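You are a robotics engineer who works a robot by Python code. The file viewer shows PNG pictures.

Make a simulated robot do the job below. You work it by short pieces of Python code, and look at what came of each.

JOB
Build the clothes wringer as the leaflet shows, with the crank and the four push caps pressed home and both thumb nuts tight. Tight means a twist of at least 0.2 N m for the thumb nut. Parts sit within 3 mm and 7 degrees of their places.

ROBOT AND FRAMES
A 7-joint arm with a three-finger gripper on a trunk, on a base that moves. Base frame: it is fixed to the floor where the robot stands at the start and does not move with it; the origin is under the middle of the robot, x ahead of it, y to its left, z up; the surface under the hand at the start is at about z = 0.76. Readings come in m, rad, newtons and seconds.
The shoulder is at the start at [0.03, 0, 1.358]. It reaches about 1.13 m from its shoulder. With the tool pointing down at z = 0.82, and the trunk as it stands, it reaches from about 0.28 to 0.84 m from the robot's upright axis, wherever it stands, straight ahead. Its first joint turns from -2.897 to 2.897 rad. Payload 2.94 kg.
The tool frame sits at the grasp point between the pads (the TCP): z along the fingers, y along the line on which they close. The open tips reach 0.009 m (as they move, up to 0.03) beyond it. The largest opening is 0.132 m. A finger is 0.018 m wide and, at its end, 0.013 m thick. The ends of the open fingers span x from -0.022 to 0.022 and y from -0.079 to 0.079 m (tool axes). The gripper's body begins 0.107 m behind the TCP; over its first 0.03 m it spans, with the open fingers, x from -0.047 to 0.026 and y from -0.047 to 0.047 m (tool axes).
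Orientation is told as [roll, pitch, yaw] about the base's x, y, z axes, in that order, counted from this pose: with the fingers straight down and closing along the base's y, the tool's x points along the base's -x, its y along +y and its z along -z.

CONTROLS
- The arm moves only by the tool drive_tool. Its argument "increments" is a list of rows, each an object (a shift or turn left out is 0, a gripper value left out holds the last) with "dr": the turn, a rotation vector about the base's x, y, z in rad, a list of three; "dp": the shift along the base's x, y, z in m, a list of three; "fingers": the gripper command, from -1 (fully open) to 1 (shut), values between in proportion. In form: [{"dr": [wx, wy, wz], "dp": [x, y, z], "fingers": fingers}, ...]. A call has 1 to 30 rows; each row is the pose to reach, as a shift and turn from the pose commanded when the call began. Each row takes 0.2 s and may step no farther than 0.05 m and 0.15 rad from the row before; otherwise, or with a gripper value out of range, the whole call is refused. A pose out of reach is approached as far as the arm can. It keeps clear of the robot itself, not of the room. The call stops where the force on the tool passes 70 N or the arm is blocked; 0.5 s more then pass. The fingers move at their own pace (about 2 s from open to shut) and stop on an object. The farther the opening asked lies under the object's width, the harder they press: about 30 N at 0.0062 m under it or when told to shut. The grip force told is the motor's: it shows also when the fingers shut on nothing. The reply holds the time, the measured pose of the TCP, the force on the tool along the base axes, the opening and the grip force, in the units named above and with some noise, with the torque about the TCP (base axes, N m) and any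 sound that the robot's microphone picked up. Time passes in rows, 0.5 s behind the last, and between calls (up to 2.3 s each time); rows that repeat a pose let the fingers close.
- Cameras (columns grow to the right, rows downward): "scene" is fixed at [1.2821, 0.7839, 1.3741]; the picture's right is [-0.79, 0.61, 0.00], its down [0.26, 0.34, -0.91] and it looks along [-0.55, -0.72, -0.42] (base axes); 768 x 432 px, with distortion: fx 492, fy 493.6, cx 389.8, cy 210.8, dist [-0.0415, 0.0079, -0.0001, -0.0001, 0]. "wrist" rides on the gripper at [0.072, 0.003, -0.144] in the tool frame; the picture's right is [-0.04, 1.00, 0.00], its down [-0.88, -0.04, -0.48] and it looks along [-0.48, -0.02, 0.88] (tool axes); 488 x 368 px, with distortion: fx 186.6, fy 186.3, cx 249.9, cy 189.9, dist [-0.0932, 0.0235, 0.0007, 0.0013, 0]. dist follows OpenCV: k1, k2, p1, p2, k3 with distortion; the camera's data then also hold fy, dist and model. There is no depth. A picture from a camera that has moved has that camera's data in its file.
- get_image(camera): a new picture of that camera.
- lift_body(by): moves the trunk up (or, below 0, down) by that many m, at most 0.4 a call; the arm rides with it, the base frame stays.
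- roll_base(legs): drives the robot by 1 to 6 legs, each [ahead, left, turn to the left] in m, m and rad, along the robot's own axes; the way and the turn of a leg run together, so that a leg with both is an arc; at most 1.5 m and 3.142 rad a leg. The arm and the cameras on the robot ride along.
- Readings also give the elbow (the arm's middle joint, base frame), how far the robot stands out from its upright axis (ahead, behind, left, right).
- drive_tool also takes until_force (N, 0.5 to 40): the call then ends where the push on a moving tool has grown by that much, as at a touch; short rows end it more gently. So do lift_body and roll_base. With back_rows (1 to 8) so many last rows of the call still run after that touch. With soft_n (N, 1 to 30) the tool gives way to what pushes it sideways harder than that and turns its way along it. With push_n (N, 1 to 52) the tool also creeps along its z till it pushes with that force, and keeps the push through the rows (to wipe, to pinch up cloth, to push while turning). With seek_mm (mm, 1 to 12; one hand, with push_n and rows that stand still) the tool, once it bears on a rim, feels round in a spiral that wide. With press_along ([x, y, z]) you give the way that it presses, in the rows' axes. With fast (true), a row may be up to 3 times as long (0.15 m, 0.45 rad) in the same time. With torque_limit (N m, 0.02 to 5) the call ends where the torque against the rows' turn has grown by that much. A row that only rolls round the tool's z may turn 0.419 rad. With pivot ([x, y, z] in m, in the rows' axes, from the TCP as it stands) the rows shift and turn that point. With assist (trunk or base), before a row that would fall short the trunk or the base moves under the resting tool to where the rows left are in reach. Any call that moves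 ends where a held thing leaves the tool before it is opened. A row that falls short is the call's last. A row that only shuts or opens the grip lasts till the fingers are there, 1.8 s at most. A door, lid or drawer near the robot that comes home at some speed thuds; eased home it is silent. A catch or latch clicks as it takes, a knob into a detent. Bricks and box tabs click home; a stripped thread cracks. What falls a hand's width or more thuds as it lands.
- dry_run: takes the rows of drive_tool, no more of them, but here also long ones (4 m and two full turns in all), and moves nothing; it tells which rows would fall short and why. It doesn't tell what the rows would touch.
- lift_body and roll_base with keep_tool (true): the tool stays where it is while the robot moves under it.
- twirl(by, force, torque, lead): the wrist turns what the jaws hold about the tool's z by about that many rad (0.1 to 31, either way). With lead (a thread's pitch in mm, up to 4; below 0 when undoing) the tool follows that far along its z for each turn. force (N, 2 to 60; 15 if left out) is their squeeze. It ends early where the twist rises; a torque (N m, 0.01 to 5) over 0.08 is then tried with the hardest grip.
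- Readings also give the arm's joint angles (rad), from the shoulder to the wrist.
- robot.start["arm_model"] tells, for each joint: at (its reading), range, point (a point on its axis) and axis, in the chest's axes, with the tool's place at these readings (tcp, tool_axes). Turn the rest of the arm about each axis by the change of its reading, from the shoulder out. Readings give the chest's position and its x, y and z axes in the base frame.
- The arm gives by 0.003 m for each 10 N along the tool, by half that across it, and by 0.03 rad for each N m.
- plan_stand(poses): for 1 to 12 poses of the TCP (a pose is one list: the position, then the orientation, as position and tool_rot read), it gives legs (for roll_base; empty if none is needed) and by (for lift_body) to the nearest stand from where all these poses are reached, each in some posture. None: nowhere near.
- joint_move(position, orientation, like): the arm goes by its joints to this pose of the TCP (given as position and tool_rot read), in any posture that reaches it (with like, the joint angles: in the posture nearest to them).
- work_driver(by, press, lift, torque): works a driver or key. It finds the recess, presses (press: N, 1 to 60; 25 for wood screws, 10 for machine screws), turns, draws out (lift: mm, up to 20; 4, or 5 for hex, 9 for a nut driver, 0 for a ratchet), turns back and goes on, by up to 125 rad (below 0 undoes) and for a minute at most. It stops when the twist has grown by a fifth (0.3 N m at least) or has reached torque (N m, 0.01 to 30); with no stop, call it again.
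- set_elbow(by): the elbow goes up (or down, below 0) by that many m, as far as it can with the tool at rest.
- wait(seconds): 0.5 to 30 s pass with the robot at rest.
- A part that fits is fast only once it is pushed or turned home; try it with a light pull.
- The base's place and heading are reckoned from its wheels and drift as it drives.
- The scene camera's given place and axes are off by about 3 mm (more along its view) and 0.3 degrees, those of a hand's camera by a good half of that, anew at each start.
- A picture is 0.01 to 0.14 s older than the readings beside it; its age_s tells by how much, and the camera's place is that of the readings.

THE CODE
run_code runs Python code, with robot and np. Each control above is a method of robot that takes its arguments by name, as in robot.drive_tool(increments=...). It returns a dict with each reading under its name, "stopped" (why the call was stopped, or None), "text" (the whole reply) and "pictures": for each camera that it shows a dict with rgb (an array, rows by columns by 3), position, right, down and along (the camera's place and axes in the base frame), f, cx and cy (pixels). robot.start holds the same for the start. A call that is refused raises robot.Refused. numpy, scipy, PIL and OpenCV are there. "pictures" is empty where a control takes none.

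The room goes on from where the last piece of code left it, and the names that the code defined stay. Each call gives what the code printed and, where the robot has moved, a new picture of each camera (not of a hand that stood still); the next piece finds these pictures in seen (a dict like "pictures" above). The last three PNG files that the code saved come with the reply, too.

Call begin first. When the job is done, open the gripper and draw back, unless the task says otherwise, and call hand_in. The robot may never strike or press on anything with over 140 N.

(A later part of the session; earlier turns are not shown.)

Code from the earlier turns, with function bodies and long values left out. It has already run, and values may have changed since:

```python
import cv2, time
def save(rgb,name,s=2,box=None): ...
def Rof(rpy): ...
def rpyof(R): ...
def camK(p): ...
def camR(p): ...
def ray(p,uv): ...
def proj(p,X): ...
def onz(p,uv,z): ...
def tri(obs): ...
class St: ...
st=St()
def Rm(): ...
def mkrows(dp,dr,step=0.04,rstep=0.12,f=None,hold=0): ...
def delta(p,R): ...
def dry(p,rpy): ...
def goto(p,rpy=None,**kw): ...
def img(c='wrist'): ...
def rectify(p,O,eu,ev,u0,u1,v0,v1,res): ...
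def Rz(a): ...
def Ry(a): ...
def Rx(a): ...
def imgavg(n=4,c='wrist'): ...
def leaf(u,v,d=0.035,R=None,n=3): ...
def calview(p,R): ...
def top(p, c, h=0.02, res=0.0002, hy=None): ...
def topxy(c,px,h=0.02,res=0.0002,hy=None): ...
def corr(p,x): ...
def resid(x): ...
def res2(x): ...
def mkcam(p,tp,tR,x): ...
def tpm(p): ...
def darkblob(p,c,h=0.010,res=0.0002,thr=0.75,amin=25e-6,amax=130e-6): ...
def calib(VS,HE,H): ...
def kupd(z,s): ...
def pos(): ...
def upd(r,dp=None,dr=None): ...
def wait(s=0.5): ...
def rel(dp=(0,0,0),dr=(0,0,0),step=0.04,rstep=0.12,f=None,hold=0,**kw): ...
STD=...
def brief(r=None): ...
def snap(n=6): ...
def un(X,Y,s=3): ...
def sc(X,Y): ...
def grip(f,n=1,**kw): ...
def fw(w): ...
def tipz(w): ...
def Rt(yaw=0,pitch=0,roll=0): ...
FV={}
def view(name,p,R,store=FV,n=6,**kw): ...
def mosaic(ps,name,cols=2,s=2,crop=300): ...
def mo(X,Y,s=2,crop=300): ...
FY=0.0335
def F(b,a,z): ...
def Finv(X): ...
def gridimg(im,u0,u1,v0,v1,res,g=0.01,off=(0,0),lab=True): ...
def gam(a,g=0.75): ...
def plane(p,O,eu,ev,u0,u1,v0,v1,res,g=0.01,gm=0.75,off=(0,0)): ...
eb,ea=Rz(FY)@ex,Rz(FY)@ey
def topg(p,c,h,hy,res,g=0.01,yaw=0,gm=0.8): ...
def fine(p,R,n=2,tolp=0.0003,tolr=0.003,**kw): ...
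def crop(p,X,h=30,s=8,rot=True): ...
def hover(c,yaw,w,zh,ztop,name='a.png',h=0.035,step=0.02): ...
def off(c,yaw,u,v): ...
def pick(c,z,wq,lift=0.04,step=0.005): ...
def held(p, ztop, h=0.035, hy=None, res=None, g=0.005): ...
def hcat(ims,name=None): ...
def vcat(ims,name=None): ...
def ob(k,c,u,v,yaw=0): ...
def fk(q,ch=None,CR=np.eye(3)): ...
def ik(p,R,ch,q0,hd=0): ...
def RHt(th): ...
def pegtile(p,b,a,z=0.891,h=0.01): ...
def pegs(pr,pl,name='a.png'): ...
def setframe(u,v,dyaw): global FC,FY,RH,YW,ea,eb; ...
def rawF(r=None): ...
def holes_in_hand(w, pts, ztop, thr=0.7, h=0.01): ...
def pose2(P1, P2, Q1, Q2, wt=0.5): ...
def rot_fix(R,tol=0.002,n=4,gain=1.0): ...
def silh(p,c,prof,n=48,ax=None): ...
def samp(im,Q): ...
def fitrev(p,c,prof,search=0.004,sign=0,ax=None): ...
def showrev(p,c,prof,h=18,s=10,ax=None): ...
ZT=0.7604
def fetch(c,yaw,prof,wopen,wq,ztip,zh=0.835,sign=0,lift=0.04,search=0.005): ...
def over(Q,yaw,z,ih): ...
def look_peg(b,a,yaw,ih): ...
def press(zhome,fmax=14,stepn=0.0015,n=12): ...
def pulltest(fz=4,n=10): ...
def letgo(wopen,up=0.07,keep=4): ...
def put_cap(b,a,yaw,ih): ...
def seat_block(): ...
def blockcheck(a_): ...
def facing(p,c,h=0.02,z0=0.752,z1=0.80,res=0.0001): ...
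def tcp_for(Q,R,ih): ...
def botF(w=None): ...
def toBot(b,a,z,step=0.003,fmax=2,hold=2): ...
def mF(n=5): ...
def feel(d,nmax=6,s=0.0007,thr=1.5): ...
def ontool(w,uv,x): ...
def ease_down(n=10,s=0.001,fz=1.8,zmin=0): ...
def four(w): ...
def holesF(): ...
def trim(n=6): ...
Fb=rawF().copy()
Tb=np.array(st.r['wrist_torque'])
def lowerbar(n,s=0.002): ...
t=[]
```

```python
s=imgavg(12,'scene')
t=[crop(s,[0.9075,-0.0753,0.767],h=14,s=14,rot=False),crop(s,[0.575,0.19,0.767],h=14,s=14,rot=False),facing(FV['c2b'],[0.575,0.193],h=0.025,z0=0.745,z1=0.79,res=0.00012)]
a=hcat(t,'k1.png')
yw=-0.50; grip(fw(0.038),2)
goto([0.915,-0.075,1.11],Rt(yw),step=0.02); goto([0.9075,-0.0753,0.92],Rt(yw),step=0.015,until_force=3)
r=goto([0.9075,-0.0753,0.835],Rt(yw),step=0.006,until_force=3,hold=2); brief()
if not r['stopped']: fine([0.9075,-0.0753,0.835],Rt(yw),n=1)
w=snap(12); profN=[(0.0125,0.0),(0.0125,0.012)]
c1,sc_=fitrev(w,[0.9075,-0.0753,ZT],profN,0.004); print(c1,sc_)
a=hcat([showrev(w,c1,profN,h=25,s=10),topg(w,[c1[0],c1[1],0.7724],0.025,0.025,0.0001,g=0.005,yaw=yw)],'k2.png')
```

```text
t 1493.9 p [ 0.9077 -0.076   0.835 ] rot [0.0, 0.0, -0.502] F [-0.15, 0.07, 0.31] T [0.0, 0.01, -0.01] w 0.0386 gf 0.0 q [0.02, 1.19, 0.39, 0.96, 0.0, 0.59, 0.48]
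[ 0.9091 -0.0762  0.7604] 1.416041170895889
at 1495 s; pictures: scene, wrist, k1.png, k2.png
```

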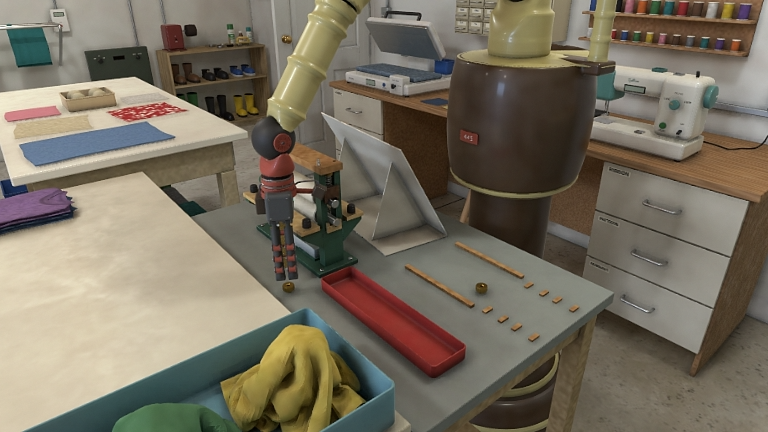

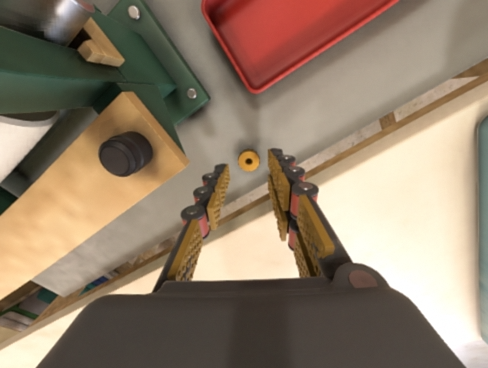

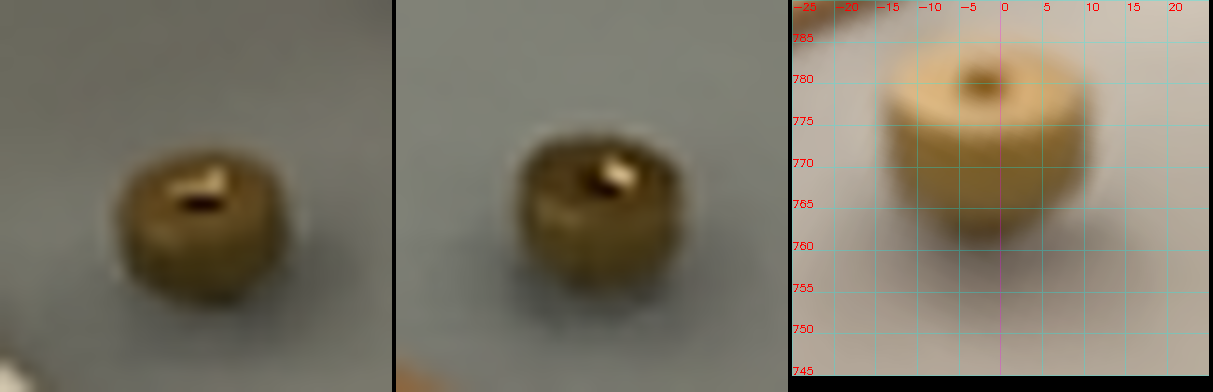

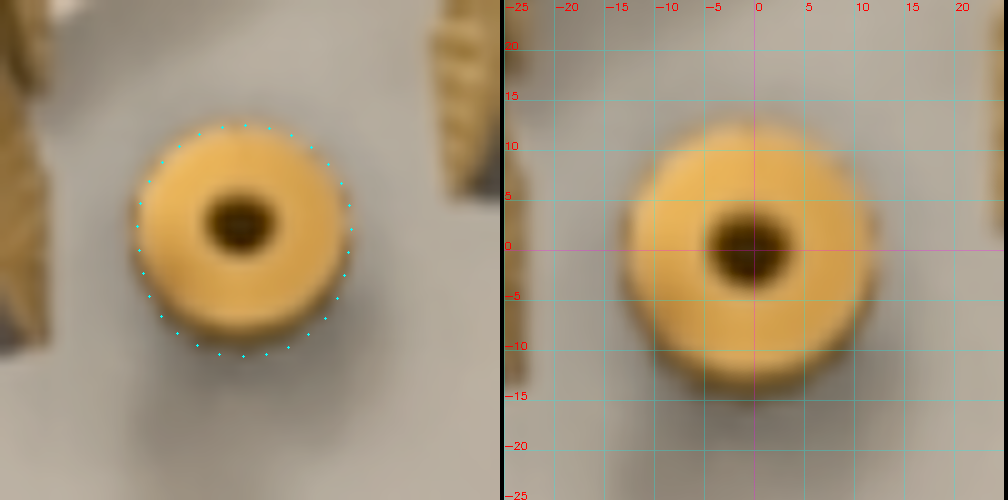

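```python
FV['n1']=w
goto([0.93,-0.0,0.86],Rt(yw),step=0.012,until_force=3); w2=view('n1b',[0.93,0.04,0.84],Rt(yw),step=0.012,until_force=3,n=12)
t=[]
for k in ('n1','n1b','cp1','cR2','bar2'):
    print(k,FV[k]['position'].round(3)); t.append(topg(FV[k],[0.908,-0.0755,0.776],0.02,0.02,0.00013,g=0.005,yaw=0))
a=vcat([hcat(t),hcat([facing(w2,[0.908,-0.0755],h=0.025,z0=0.745,z1=0.795,res=0.00012)])],'k1.png')
```

```text
t 1501.2 p [0.9293 0.0407 0.8402] rot [-0.003, 0.002, -0.502] F [0.11, -0.16, -0.07] T [0.0, 0.02, 0.01] w 0.0386 gf 0.1 q [-0.14, 1.26, 0.33, 0.87, 0.0, 0.68, 0.64]
n1 [ 0.847 -0.037  0.98 ]
n1b [0.87  0.079 0.985]
cp1 [ 0.83  -0.128  1.146]
cR2 [ 0.785 -0.231  1.115]
bar2 [ 0.716 -0.147  1.219]
at 1501 s; pictures: scene, wrist, k1.png
```

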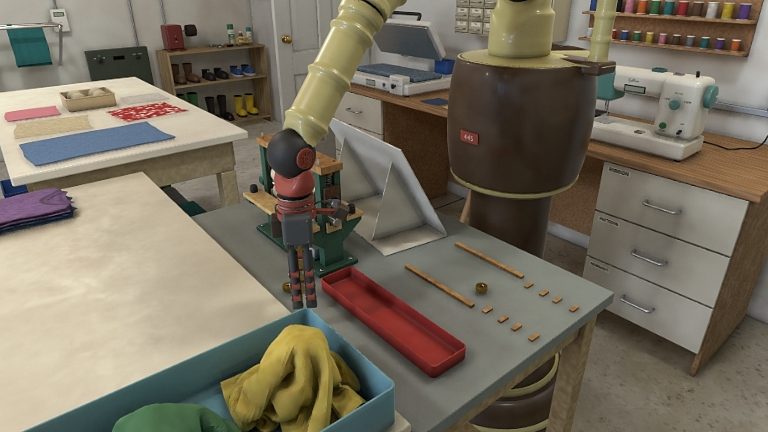

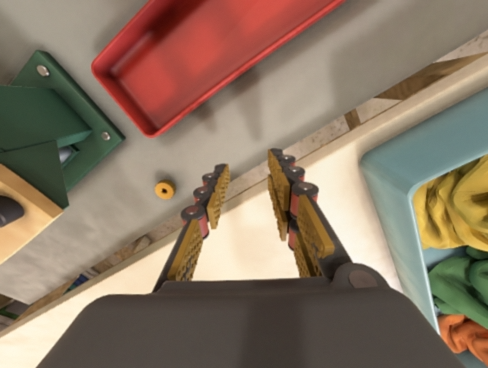

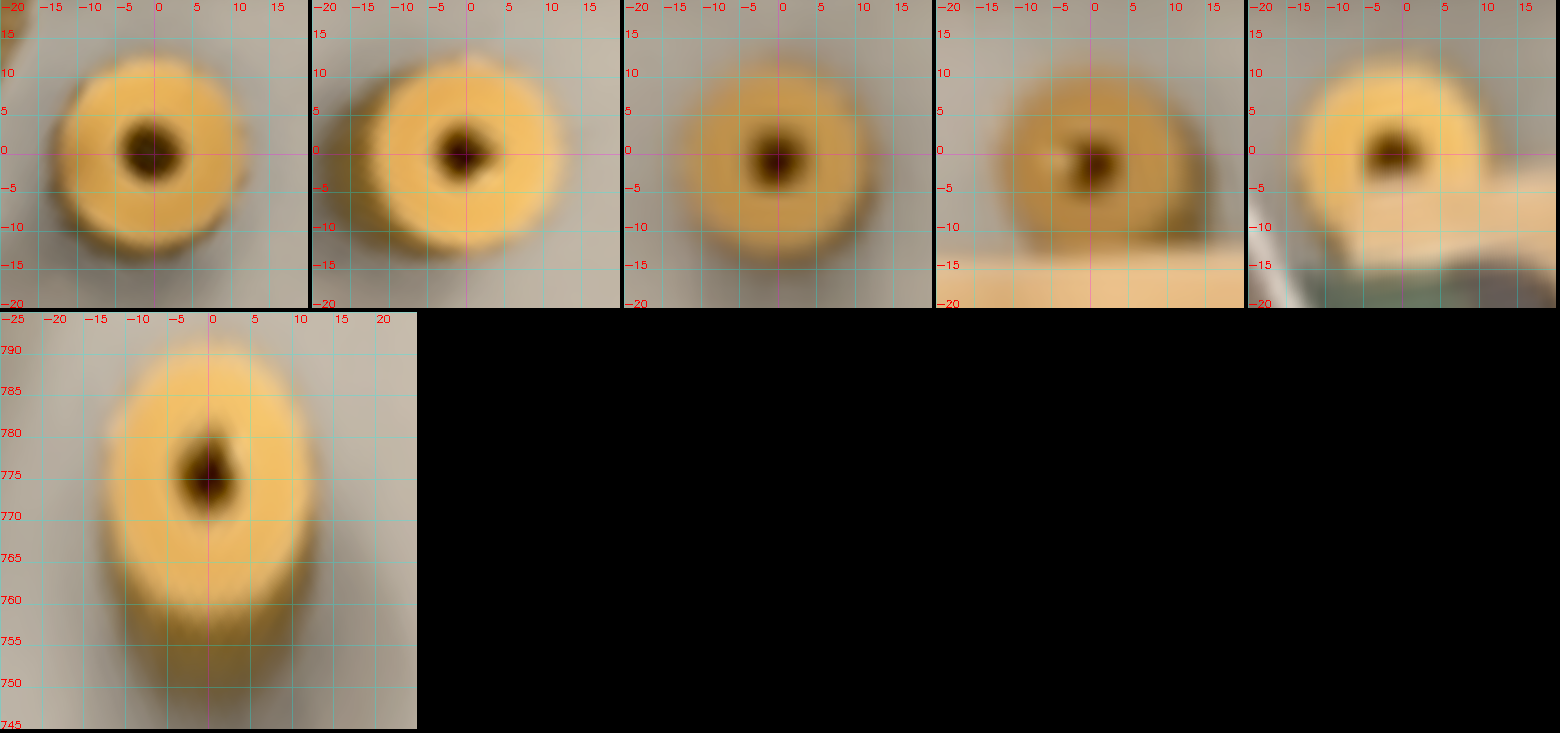

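```python
profN=[(0.0123,0.0058),(0.0123,0.0150),(0.0116,0.0157),(0.007,0.0)]
goto([0.915,-0.05,0.86],Rt(yw),step=0.012,until_force=3)
w,t=fetch([0.9080,-0.0752],yw,profN,0.036,0.018,ZT+0.005,zh=0.835,lift=0.04)
if w is not None:
    t.append(held(w,0.776,h=0.02,res=0.0001,g=0.002))
a=hcat(t,'k1.png')
```

```text
seen at [ 0.9075 -0.0747  0.7604] shift [-0.5  0.5  0. ] 1.42
t 1512.7 p [ 0.9071 -0.075   0.794 ] rot [-0.001, 0.004, -0.492] F [0.4, -0.9, 0.5] T [0.01, 0.0, 0.01] w 0.0366 gf 0.1 q [0.02, 1.31, 0.33, 0.92, 0.0, 0.58, 0.47]
t 1514.4 p [ 0.907  -0.0749  0.7938] rot [-0.002, 0.006, -0.492] F [-0.09, -0.12, -0.23] T [0.02, 0.02, 0.01] w 0.0245 gf 28.6 q [0.02, 1.31, 0.33, 0.91, 0.0, 0.59, 0.48]
t 1515.9 p [ 0.9072 -0.0753  0.8335] rot [-0.002, 0.006, -0.492] F [-0.27, 0.28, -0.09] T [0.04, 0.02, -0.03] w 0.0245 gf 28.5 q [0.02, 1.22, 0.35, 0.98, 0.0, 0.6, 0.48]
in hand [-0.7   1.2  33.39] 1.79
at 1516 s; pictures: scene, wrist, k1.png
```

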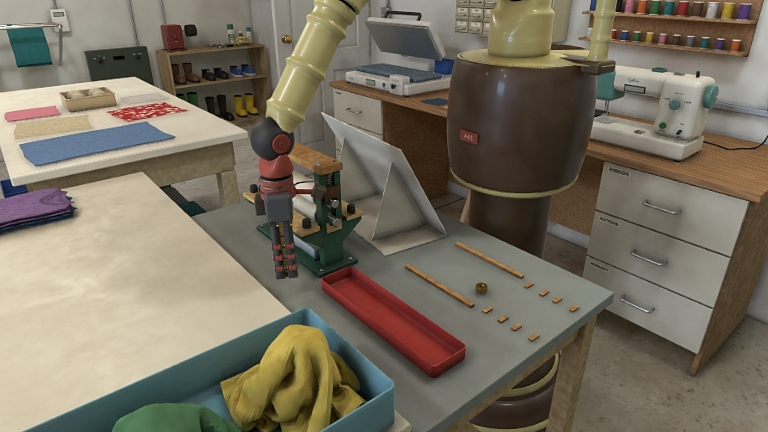

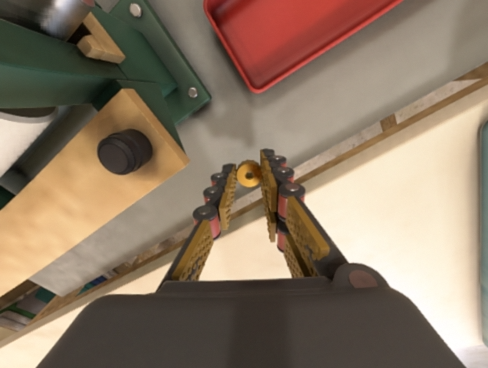

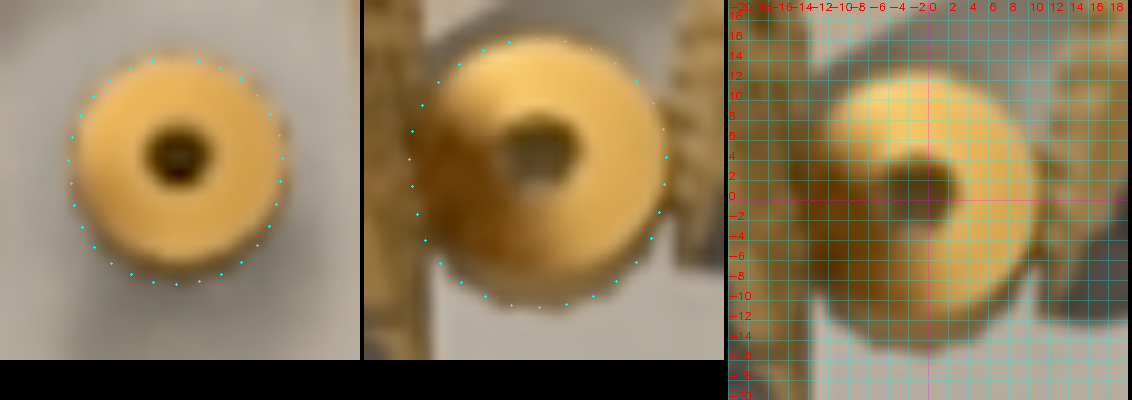

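```python
st.ih=np.array([-0.0006,0.0010,0.0334])
rel([0.005,0,0.06],step=0.012,until_force=4); rel([0,0,1.11-pos()[2]],step=0.025)
yn=1.7; Rn=Rt(yn)
P=tcp_for(F(0.02,-0.13,1.066),Rn,st.ih); dry(P,[0,0,yn])
goto([P[0],P[1],1.11],Rn,step=0.025,rstep=0.12); fine(P,Rn); print(rot_fix(Rn,tol=0.003,gain=0.7))
for i in range(3): wait(0.5)
w=snap(14); brief(); print(botF())
a=hcat([topg(w,F(0.02,-0.13,z),0.015,0.015,0.00006,g=0.002,yaw=FY) for z in (1.031,1.0175)]+[held(w,0.776,h=0.02,res=0.00008,g=0.002)],'k1.png')
```

```text
every row is in reach
[ 0.001   0.0001 -0.002 ]
t 1531.2 p [ 0.8035 -0.3677  1.1007] rot [0.002, 0.001, 1.702] F [0.37, -0.34, -0.47] T [-0.03, 0.01, -0.01] w 0.0238 gf 29.1 q [0.47, 0.66, 0.38, 1.34, -0.0, 0.76, -2.17]
[  19.2139 -132.6728 1067.3193]
at 1531 s; pictures: scene, wrist, k1.png
```

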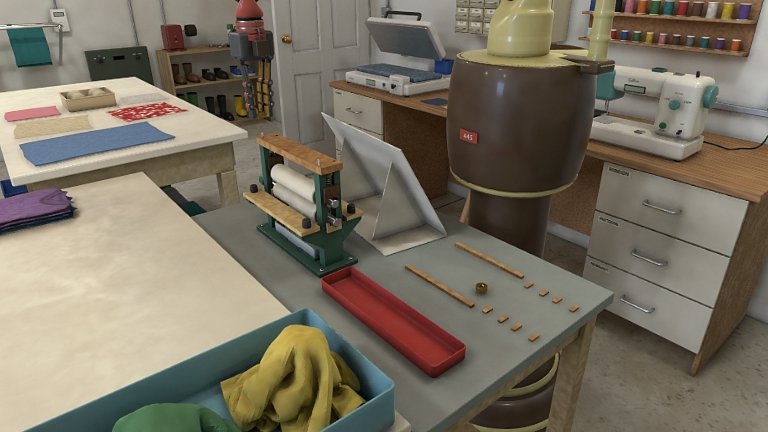

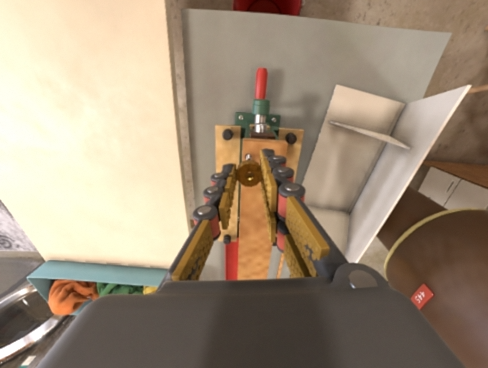

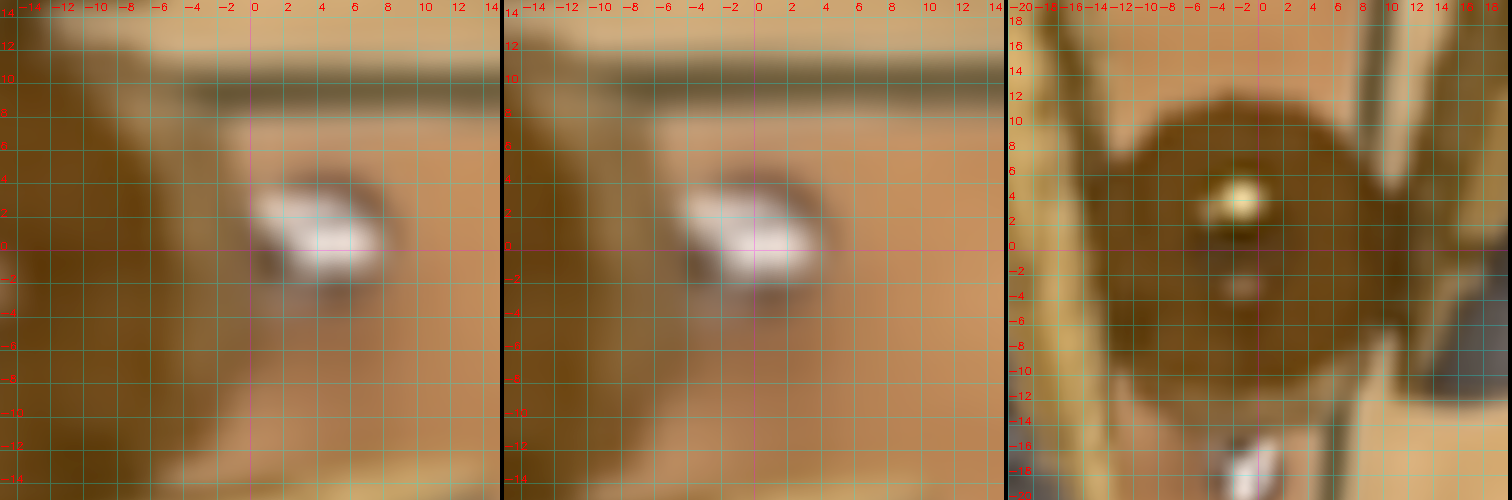

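```python
toBot(0.0199,-0.1304,1.072,step=0.004,hold=3)
for i in range(3): wait(0.5)
w=snap(14); print(botF(),st.r['position'],pos()); t=[topg(w,F(0.02,-0.13,z),0.015,0.015,0.00006,g=0.002,yaw=FY) for z in (1.031,1.0175)]
toBot(0.0199,-0.1304,1.036,step=0.005,hold=3)
for i in range(3): wait(0.5)
print(botF()); brief(); s=imgavg(10,'scene'); t.append(crop(s,F(0.02,-0.13,1.035),h=18,s=14,rot=False))
a=hcat(t,'k1.png')
```

```text
[  20.1 -129.9 1072. ] [ 0.4  0.1 -0.4] None 0.0238
[  20.1335 -129.9435 1072.22  ] [0.8048, -0.3637, 1.1054] [ 0.8043 -0.3649  1.1056]
[  19.7 -130.3 1036.5] [ 0.  -0.1 -0.3] None 0.0238
[  19.277  -130.4951 1036.183 ]
t 1537.8 p [ 0.8035 -0.3655  1.0696] rot [0.002, 0.001, 1.702] F [-0.14, 0.2, -0.39] T [0.01, 0.0, 0.0] w 0.0238 gf 28.9 q [0.46, 0.7, 0.39, 1.32, -0.0, 0.72, -2.17]
at 1538 s; pictures: scene, wrist, k1.png
```

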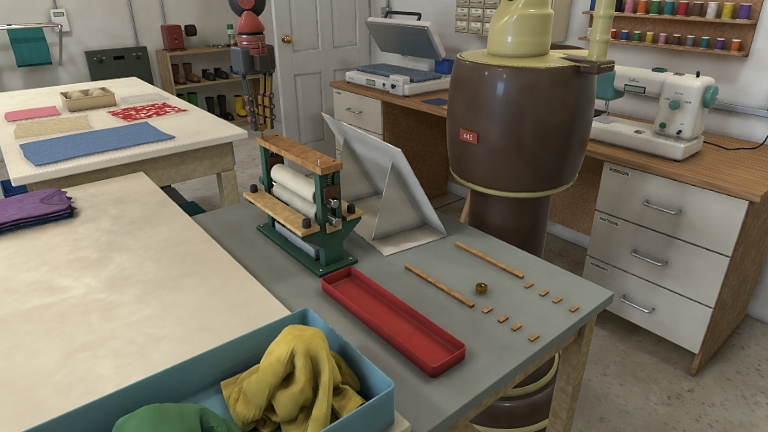

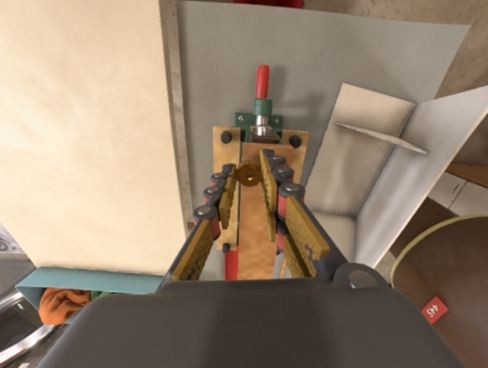

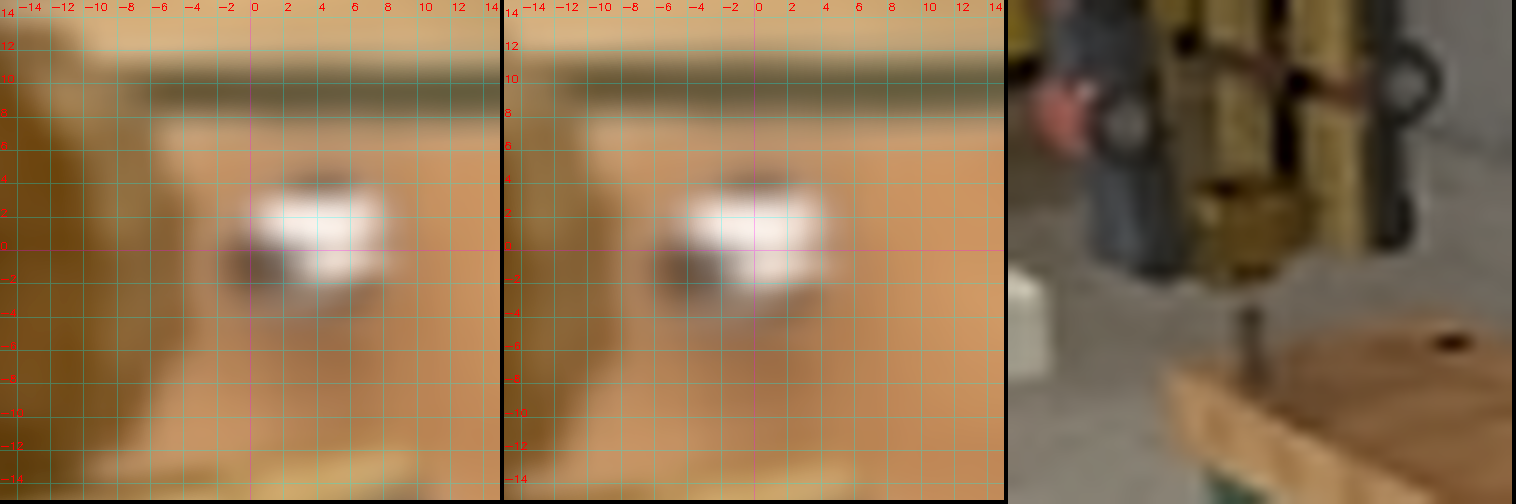

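```python
rel(eb*0.0004+ea*0.0001,hold=3); ease_down(22,fz=2.0,zmin=1016)
s=imgavg(10,'scene'); w=snap(10)
a=hcat([crop(s,F(0.02,-0.13,1.03),h=18,s=14,rot=False),held(w,0.776,h=0.02,res=0.00008,g=0.002)],'k1.png')
```

```text
[  19.7 -130.5 1035. ] [-0.  -0.  -0.4] 0.0238 
[  19.9 -130.8 1034. ] [ 0.1  0.  -0.6] 0.0238 
[  20.1 -130.5 1032.9] [ 0.1 -0.  -0.2] 0.0238 
[  20.4 -130.3 1032.2] [-0.   0.1 -0.7] 0.0238 
[  20.3 -130.3 1031.4] [-0.1  0.  -0.6] 0.0238 
[  20.1 -130.3 1030.3] [-0.   0.2 -0.2] 0.0238 
[  19.9 -130.3 1029.5] [-0.1 -0.1 -0.4] 0.0238 
[  19.7 -130.3 1028.9] [-1.5  1.1  2.5] 0.0238 
[  19.4 -130.  1028.5] [-0.2  0.6 -0.6] 0.0238 
[  19.4 -130.  1027.5] [-0.2  0.2 -0.2] 0.0238 
[  19.5 -129.8 1026.7] [ 0.2 -0.1 -0.3] 0.0238 
[  19.7 -129.9 1025.9] [-0.7  0.9 -1.2] 0.0238 
[  19.6 -129.7 1025.9] [-0.2  0.5 -0.4] 0.0238 
[  19.4 -129.4 1024.6] [ 0.1  0.2 -0.6] 0.0238 
[  19.3 -129.2 1023.5] [ 0.1 -0.5 -0.5] 0.0238 
[  19.3 -129.2 1022.1] [-0.5  0.  -0.8] 0.0238 
[  19.1 -129.2 1021.1] [-1.1  0.8 -1.2] 0.0238 
[  19.2 -129.1 1021.1] [ 0.4  0.1 -0.3] 0.0238 
[  19.2 -129.1 1020.4] [ 0.9 -0.3  2.6] 0.0238 
[  19.4 -129.3 1020.6] [ 1.2 -0.1  2.9] 0.0238 
[  19.7 -129.3 1020.7] [-0.5  1.2  3.1] 0.0238 
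[  19.4 -129.  1020.8] [-1.6 -0.8  3.9] 0.0238
at 1567 s; pictures: scene, wrist, k1.png
```

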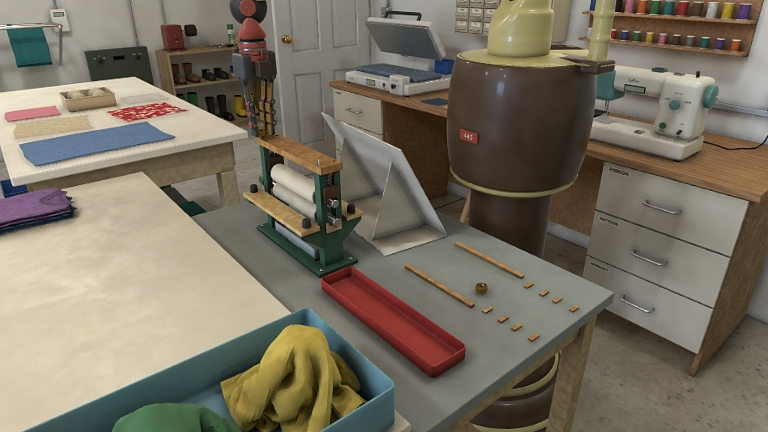

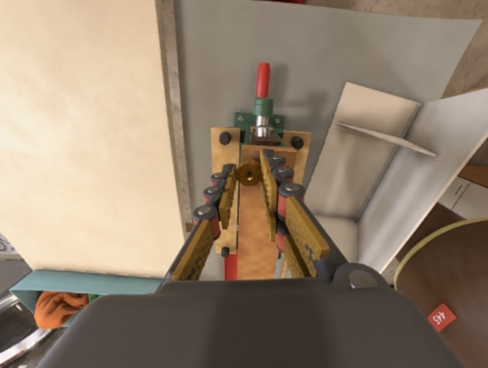

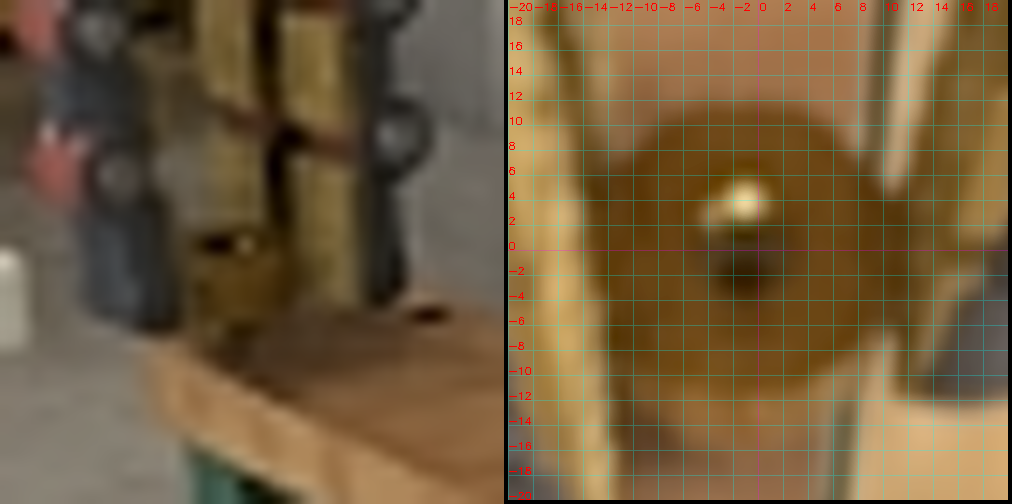

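```python
def turn(ang,push=4,tl=0.15,rs=0.1):
    piv=(Rm()@st.ih).tolist(); n=int(np.ceil(abs(ang)/rs))
    rows=[dict(dr=[0,0,ang*i/n]) for i in range(1,n+1)]+[dict(dr=[0,0,ang])]*3
    kw=dict(pivot=piv,torque_limit=tl)
    if push: kw['push_n']=push
    r=robot.drive_tool(increments=rows,**kw); upd(r)
    extra=[l for l in r['text'].split('\n') if l.split(':')[0] not in STD]
    print(round(r['tool_rot'][2],3),botF().round(1),rawF().round(1),r['wrist_torque'],r['gripper_width'],round(r['joint angles'][6],2),extra)
    return r
for i in range(6):
    r=turn(-0.8)
    if r['stopped'] or np.abs(rawF()[:2]).max()>6 or r['joint angles'][6]>2.1: break
```

```text
0.9 [  20.  -129.2 1020.8] [ 0.3 -0.2  3.6] [-0.02, 0.01, 0.01] 0.0238 -1.37 []
0.098 [  20.6 -129.6 1021.5] [ 1.9 -1.6  2.7] [0.01, 0.02, 0.05] 0.0238 -0.56 []
-0.702 [  20.6 -130.4 1021.7] [-0.3 -4.6  3.6] [-0.15, 0.08, -0.05] 0.0238 0.24 []
-1.504 [  20.  -130.8 1021.5] [-1.2 -7.1  4. ] [-0.13, 0.01, 0.01] 0.0238 1.05 []
at 1577 s; pictures: scene, wrist
```

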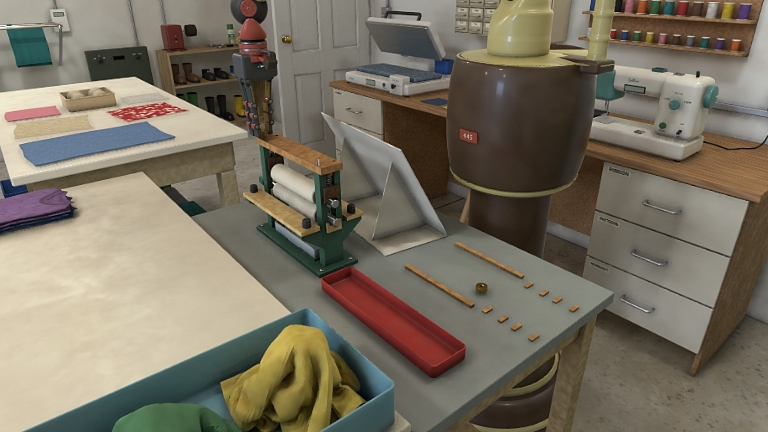

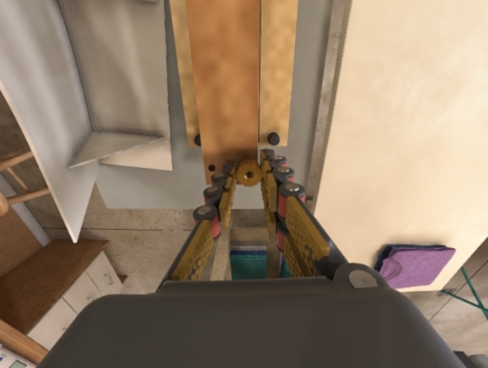

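```python
def relax(n=6,thr=0.9):
    for i in range(n):
        f_=mF(5); lat=np.array([f_[0],f_[1],0]); m=np.linalg.norm(lat)
        if m<thr: break
        rel(lat*0.00016,step=0.001,hold=3)
    print('relaxed',rawF().round(1),botF().round(1))
def zavg(n=10):
    P_=[]
    for i in range(n): r=robot.wait(seconds=0.5); P_.append(r['position'])
    st.r=r; st.est=np.mean(P_,0); st.P=0.6e-3**2/n; st.camfresh=False
    return botF().round(2)
relax(); print(zavg(),rawF()); brief()
```

```text
relaxed [-0.4  0.6  3.5] [  20.1 -130.8 1021.4]
[  19.97 -130.72 1021.4 ] [-0.15  0.88  3.52]
t 1594.5 p [ 0.8021 -0.3647  1.0548] rot [-0.003, -0.002, -1.5] F [-0.15, 0.88, 3.52] T [0.02, 0.06, 0.03] w 0.0238 gf 28.5 q [0.47, 0.71, 0.42, 1.3, -0.0, 0.7, 1.04]
at 1595 s; pictures: scene, wrist
```

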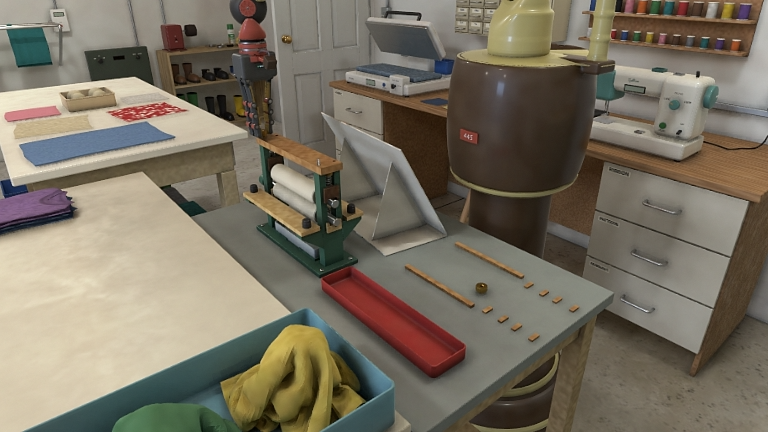

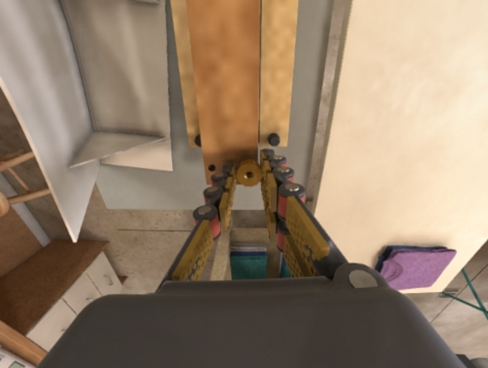

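```python
st.ih=np.array([0.0002,0.00065,0.0334])
for i in range(2):
    r=turn(-0.8)
    if r['stopped'] or np.abs(rawF()[:2]).max()>6: break
relax(); print(zavg(),rawF())
n=0
for i in range(5):
    r=rel([0,0,0.0007],step=0.001,hold=5); n+=1; print(botF().round(1),rawF().round(1))
    if rawF()[2]<-2.5: break
rel([0,0,-0.0007*n],step=0.001,hold=5); print(botF().round(1),rawF().round(1))
```

```text
-2.297 [  19.5 -129.7 1021.2] [-0.6  2.1  3.5] [-0.03, -0.09, 0.03] 0.0238 1.81 []
-3.101 [  19.5 -130.  1019.2] [-0.6  1.7  3.3] [-0.09, -0.03, 0.0] 0.0238 2.62 []
relaxed [-0.4 -0.9  2.6] [  19.2 -130.2 1019.2]
[  19.47 -130.06 1019.2 ] [ 0.26 -0.2   2.52]
[  19.5 -130.1 1019.8] [ 1.  -0.4  0.2]
[  19.5 -130.  1020.2] [ 1.8 -0.5 -2.5]
[  19.5 -130.  1018.9] [ 1.2 -0.3  1.6]
at 1622 s; pictures: scene, wrist
```

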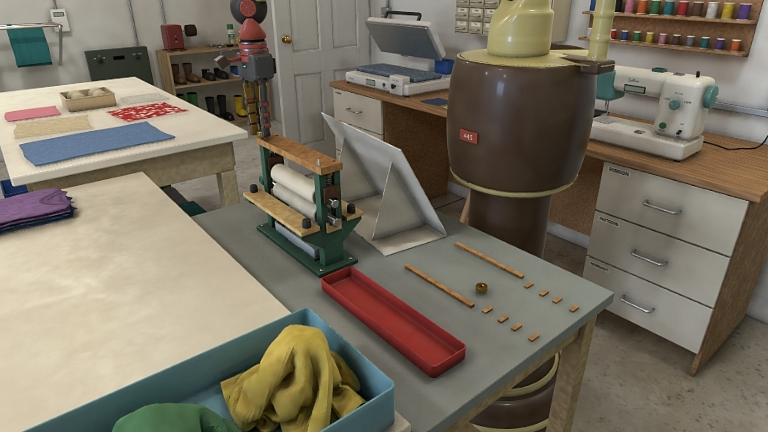

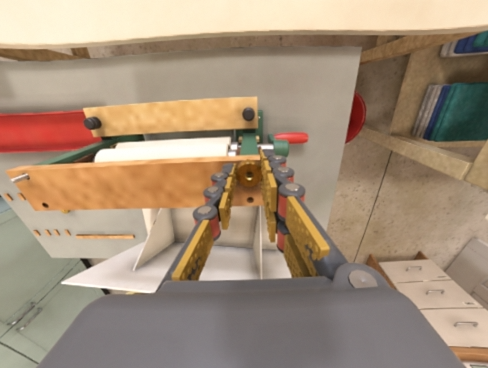

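```python
def rewind(yto,Q):
    fz=rawF()[2]; rel([0,0,fz*0.0003],step=0.001,hold=2)
    grip(fw(0.036),3); z=pos()[2]
    q7=st.r['joint angles'][6]; ang=q7-yto
    rel([0,0,0],[0,0,ang],rstep=0.25,hold=2)
    y=st.r['tool_rot'][2]; R=Rt(y); P=tcp_for(Q,R,st.ih); P[2]=z
    fine(P,R,n=2,tolr=0.006); grip(fw(0.016),4); print('regrip',botF().round(1),rawF().round(1),st.r['gripper_width'],st.r['gripper_force'],st.r['joint angles'][6])
QR=F(0.01955,-0.1300,1.019)
rewind(-2.2,QR); relax()
for i in range(6):
    r=turn(-0.8,push=2.5,tl=0.12,rs=0.06)
    if r['stopped'] or abs(r['wrist_torque'][2])>0.1 or np.abs(rawF()[:2]).max()>5 or r['joint angles'][6]>2.1: break
print(r['text'])
```

```text
regrip [  19.3 -129.9 1019.2] [-0.3  0.4  0.1] 0.0239 28.6 -2.196
relaxed [ 0.3  0.2 -0.3] [  18.9 -129.7 1019.2]
0.933 [  19.  -129.5 1019. ] [-1.6  1.9  2.5] [-0.06, -0.05, 0.01] 0.0239 -1.4 []
0.134 [  19.3 -129.3 1018.7] [-1.8  1.8  3. ] [-0.01, 0.03, 0.0] 0.0239 -0.6 []
-0.67 [  18.8 -130.3 1020.1] [ 0.9 -0.2  2. ] [0.0, -0.02, 0.03] 0.0239 0.21 []
-1.471 [  18.8 -130.6 1020. ] [ 1.3 -0.5  2.4] [-0.03, -0.02, 0.02] 0.0239 1.0 []
-2.269 [  20.8 -129.3 1019.9] [ 1.4 -0.4  2.3] [-0.02, -0.04, 0.03] 0.0239 1.79 []
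-3.071 [  20.6 -129.2 1019.8] [ 2.1 -0.6  2.5] [0.0, -0.02, 0.08] 0.0239 2.59 []
clock: 1656.1
position: [0.8033, -0.3634, 1.0532]
tool_rot: [-0.009, 0.004, -3.071]
wrist_force: [2.8, -0.6, 3.2]
mean force: [2.13, -0.57, 2.52]
wrist_torque: [0.0, -0.02, 0.08]
gripper_width: 0.0239
gripper_force: 28.7
joint angles: [0.469, 0.693, 0.464, 1.274, 0.016, 0.707, 2.588]
elbow: [0.5251, -0.2315, 1.6119]
joints allow a turn about the tool's z of: [0.349, -5.585]
trunk travel left (down, up): [-0.45, 0.09]
robot x, y, heading: [0.1743, -0.065, 0.002]
stands out: [0.725, 0.277, 0.271, 0.364]
chest position: [0.1786, -0.0676, 1.3869]
chest axes: [[1.0, 0.0013, -0.0056], [-0.0013, 1.0, 0.0016], [0.0056, -0.0016, 1.0]]
at 1656 s; pictures: scene, wrist
```

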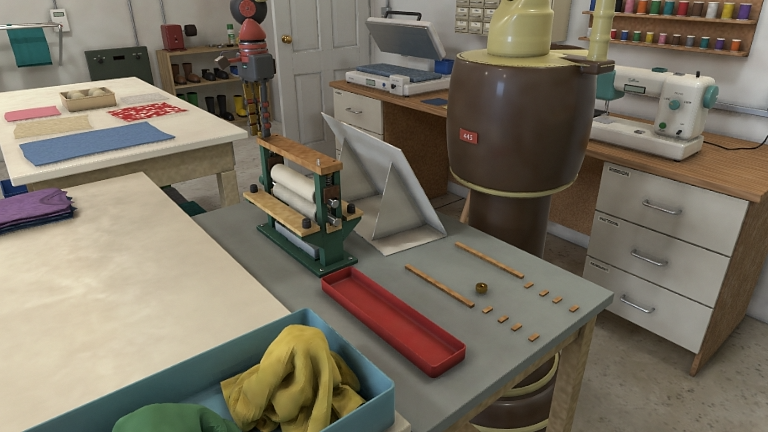

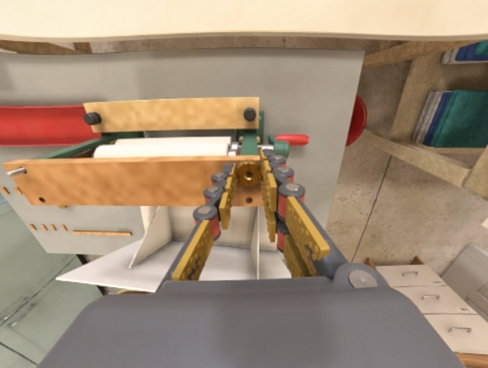

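```python
relax(); print(zavg(),rawF())
n=0
for i in range(6):
    r=rel([0,0,0.0007],step=0.001,hold=5); n+=1; print(botF().round(1),rawF().round(1),r['wrist_torque'])
    if rawF()[2]<-4.5: break
rel([0,0,-0.0007*n],step=0.001,hold=5); print(botF().round(1),rawF().round(1))
```

```text
relaxed [0.2 0.8 3.7] [  19.5 -130.  1019.7]
[  18.81 -130.11 1019.6 ] [-0.38  1.31  3.98]
[  18.8 -130.1 1020.2] [-0.7  1.6  0.9] [-0.14, 0.01, 0.03]
[  18.8 -130.1 1020.6] [-1.3  2.4  0.2] [-0.11, 0.01, 0.04]
[  18.8 -130.1 1020.9] [-1.2  2.5  0. ] [-0.08, 0.03, 0.02]
[  18.8 -130.  1021. ] [-1.1  2.2 -0.7] [-0.08, 0.04, 0.05]
[  18.8 -130.  1021.2] [-1.1  2.1 -3.5] [-0.04, 0.01, 0.03]
[  18.9 -130.  1021.2] [-1.9  2.  -4.6] [-0.05, 0.0, 0.01]
[  19.  -130.1 1019.6] [-4.8  3.7  0. ]
at 1684 s; pictures: scene, wrist
```

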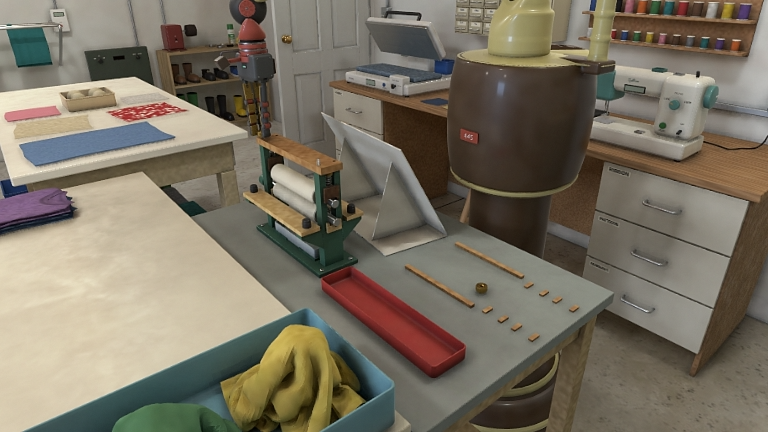

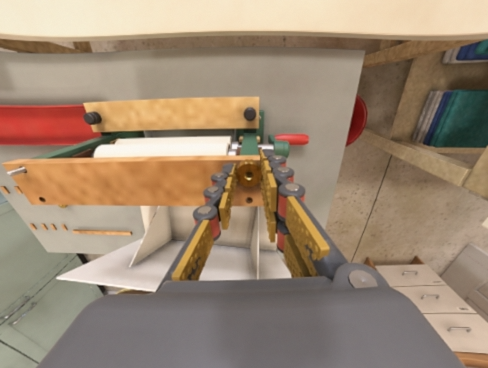

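```python
def stroke(Q,tl=0.12):
    rewind(-2.2,Q); relax(3,1.5)
    for i in range(6):
        r=turn(-0.8,push=2.5,tl=tl,rs=0.06)
        if r['stopped'] or abs(r['wrist_torque'][2])>tl: print(r['stopped']); return True
        if np.abs(rawF()[:2]).max()>4: relax(3,1.5)
        if r['joint angles'][6]>2.1: break
    return False
relax(3,1.5)
for k in range(2):
    if stroke(QR): break
```

```text
relaxed [ 1.3 -0.5  2.2] [  18.9 -129.9 1019.6]
regrip [  19.5 -129.7 1020.1] [-0.4  0.2  0.1] 0.0242 28.6 -2.192
relaxed [0.6 0.1 0. ] [  19.  -129.5 1020.6]
0.921 [  19.8 -130.1 1018.6] [ 1.  -0.3  3. ] [0.0, 0.0, 0.01] 0.0242 -1.38 []
0.122 [  20.5 -129.  1019.5] [4.5 0.8 1.9] [-0.05, -0.01, 0.01] 0.0242 -0.59 []
relaxed [ 0.8 -0.2  4.7] [  20.6 -129.  1019.5]
-0.679 [  20.6 -130.  1020.5] [ 2.7 -1.8  2.4] [-0.01, -0.07, 0.01] 0.0242 0.21 []
-1.479 [  19.4 -130.9 1019.1] [ 0.9 -4.2  2.5] [0.01, 0.03, -0.01] 0.0242 1.01 []
relaxed [ 0.9 -0.6  2.7] [  19.7 -131.1 1019.1]
-2.278 [  19.2 -131.8 1018.9] [-0.2 -3.2  2.8] [-0.06, -0.13, 0.02] 0.0242 1.81 []
-3.08 [  18.4 -130.2 1018.1] [-2.5 -1.9  2.4] [-0.12, -0.03, 0.04] 0.0242 2.62 []
regrip [  19.4 -131.5 1020.5] [-0.4 -1.  -0.2] 0.024 29.6 -2.196
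relaxed [-0.1  0.7  0.2] [  18.8 -131.9 1020.5]
0.941 [  17.9 -130.9 1020.7] [-2.5  0.4  2.1] [0.01, -0.07, 0.01] 0.024 -1.4 []
0.14 [  17.8 -130.1 1020.5] [-3.6  3.6  2.9] [-0.01, 0.03, 0.03] 0.024 -0.6 []
-0.661 [  18.9 -129.4 1019.7] [-1.6  4.9  2.9] [0.05, 0.02, -0.01] 0.024 0.19 []
relaxed [0.4 0.6 0.1] [  18.8 -128.9 1019.7]
-1.461 [  19.9 -128.6 1019.3] [4.4 1.6 2.4] [-0.03, -0.07, -0.01] 0.024 0.99 []
relaxed [ 1.5 -0.2  2.5] [  20.2 -128.5 1019.3]
-2.263 [  21.3 -129.5 1018. ] [ 3.2 -2.   2.4] [0.0, -0.04, 0.04] 0.024 1.8 []
-3.06 [  20.  -131.4 1018.6] [ 3.3 -2.5  2.5] [-0.2, -0.07, -0.01] 0.024 2.59 []
at 1787 s; pictures: scene, wrist
```

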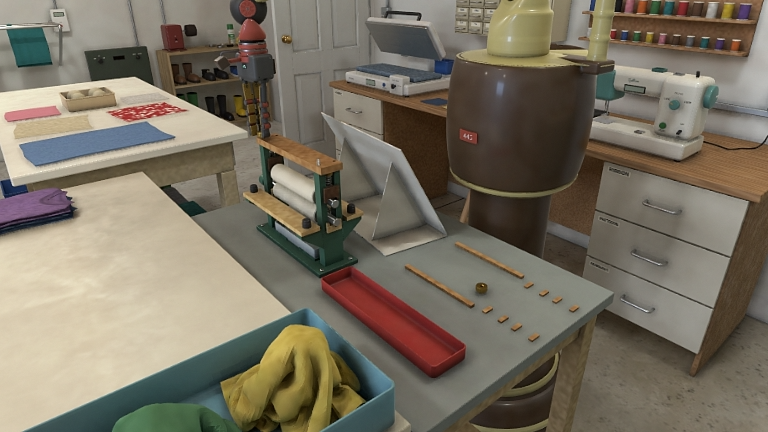

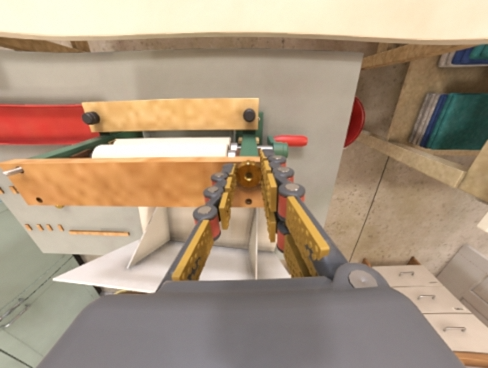

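```python
rel([0,0,0.0006],step=0.001,hold=2); grip(fw(0.038),3); rel([0,0,0.025],step=0.005,until_force=3); 
rel([0,0,0],[0,0,3.08],rstep=0.25,hold=1)
w=view('nR1',F(0.09,-0.134,1.06),Rt(FY),step=0.012,until_force=3,n=12)
t=[topg(w,F(0.02,-0.13,1.034),0.02,0.02,0.0001,g=0.005,yaw=FY)]
w=view('nR2',F(0.09,0.0,1.0),Rt(FY),step=0.012,until_force=3,n=12); print(Finv(w['position']))
t+=[topg(w,F(0.02,-0.13,1.034),0.02,0.03,0.0001,g=0.005,yaw=FY)]
s=imgavg(14,'scene'); t.append(crop(s,F(0.02,-0.13,1.025),h=14,s=14,rot=False))
a=hcat(t,'k1.png')
```

```text
t 1798.1 p [ 0.8739 -0.3662  1.0595] rot [-0.002, -0.004, 0.018] F [0.1, -0.05, -0.04] T [0.01, 0.0, 0.02] w 0.0379 gf 0.0 q [0.42, 0.83, 0.41, 1.05, 0.0, 0.84, -0.44]
t 1804.9 p [ 0.8699 -0.2332  1.0002] rot [-0.002, -0.003, 0.026] F [0.25, -0.04, -0.06] T [0.02, -0.01, 0.0] w 0.0379 gf 0.0 q [0.25, 0.8, 0.5, 1.15, 0.0, 0.68, -0.28]
[0.0188 0.0045 1.145 ]
at 1805 s; pictures: scene, wrist, k1.png
```

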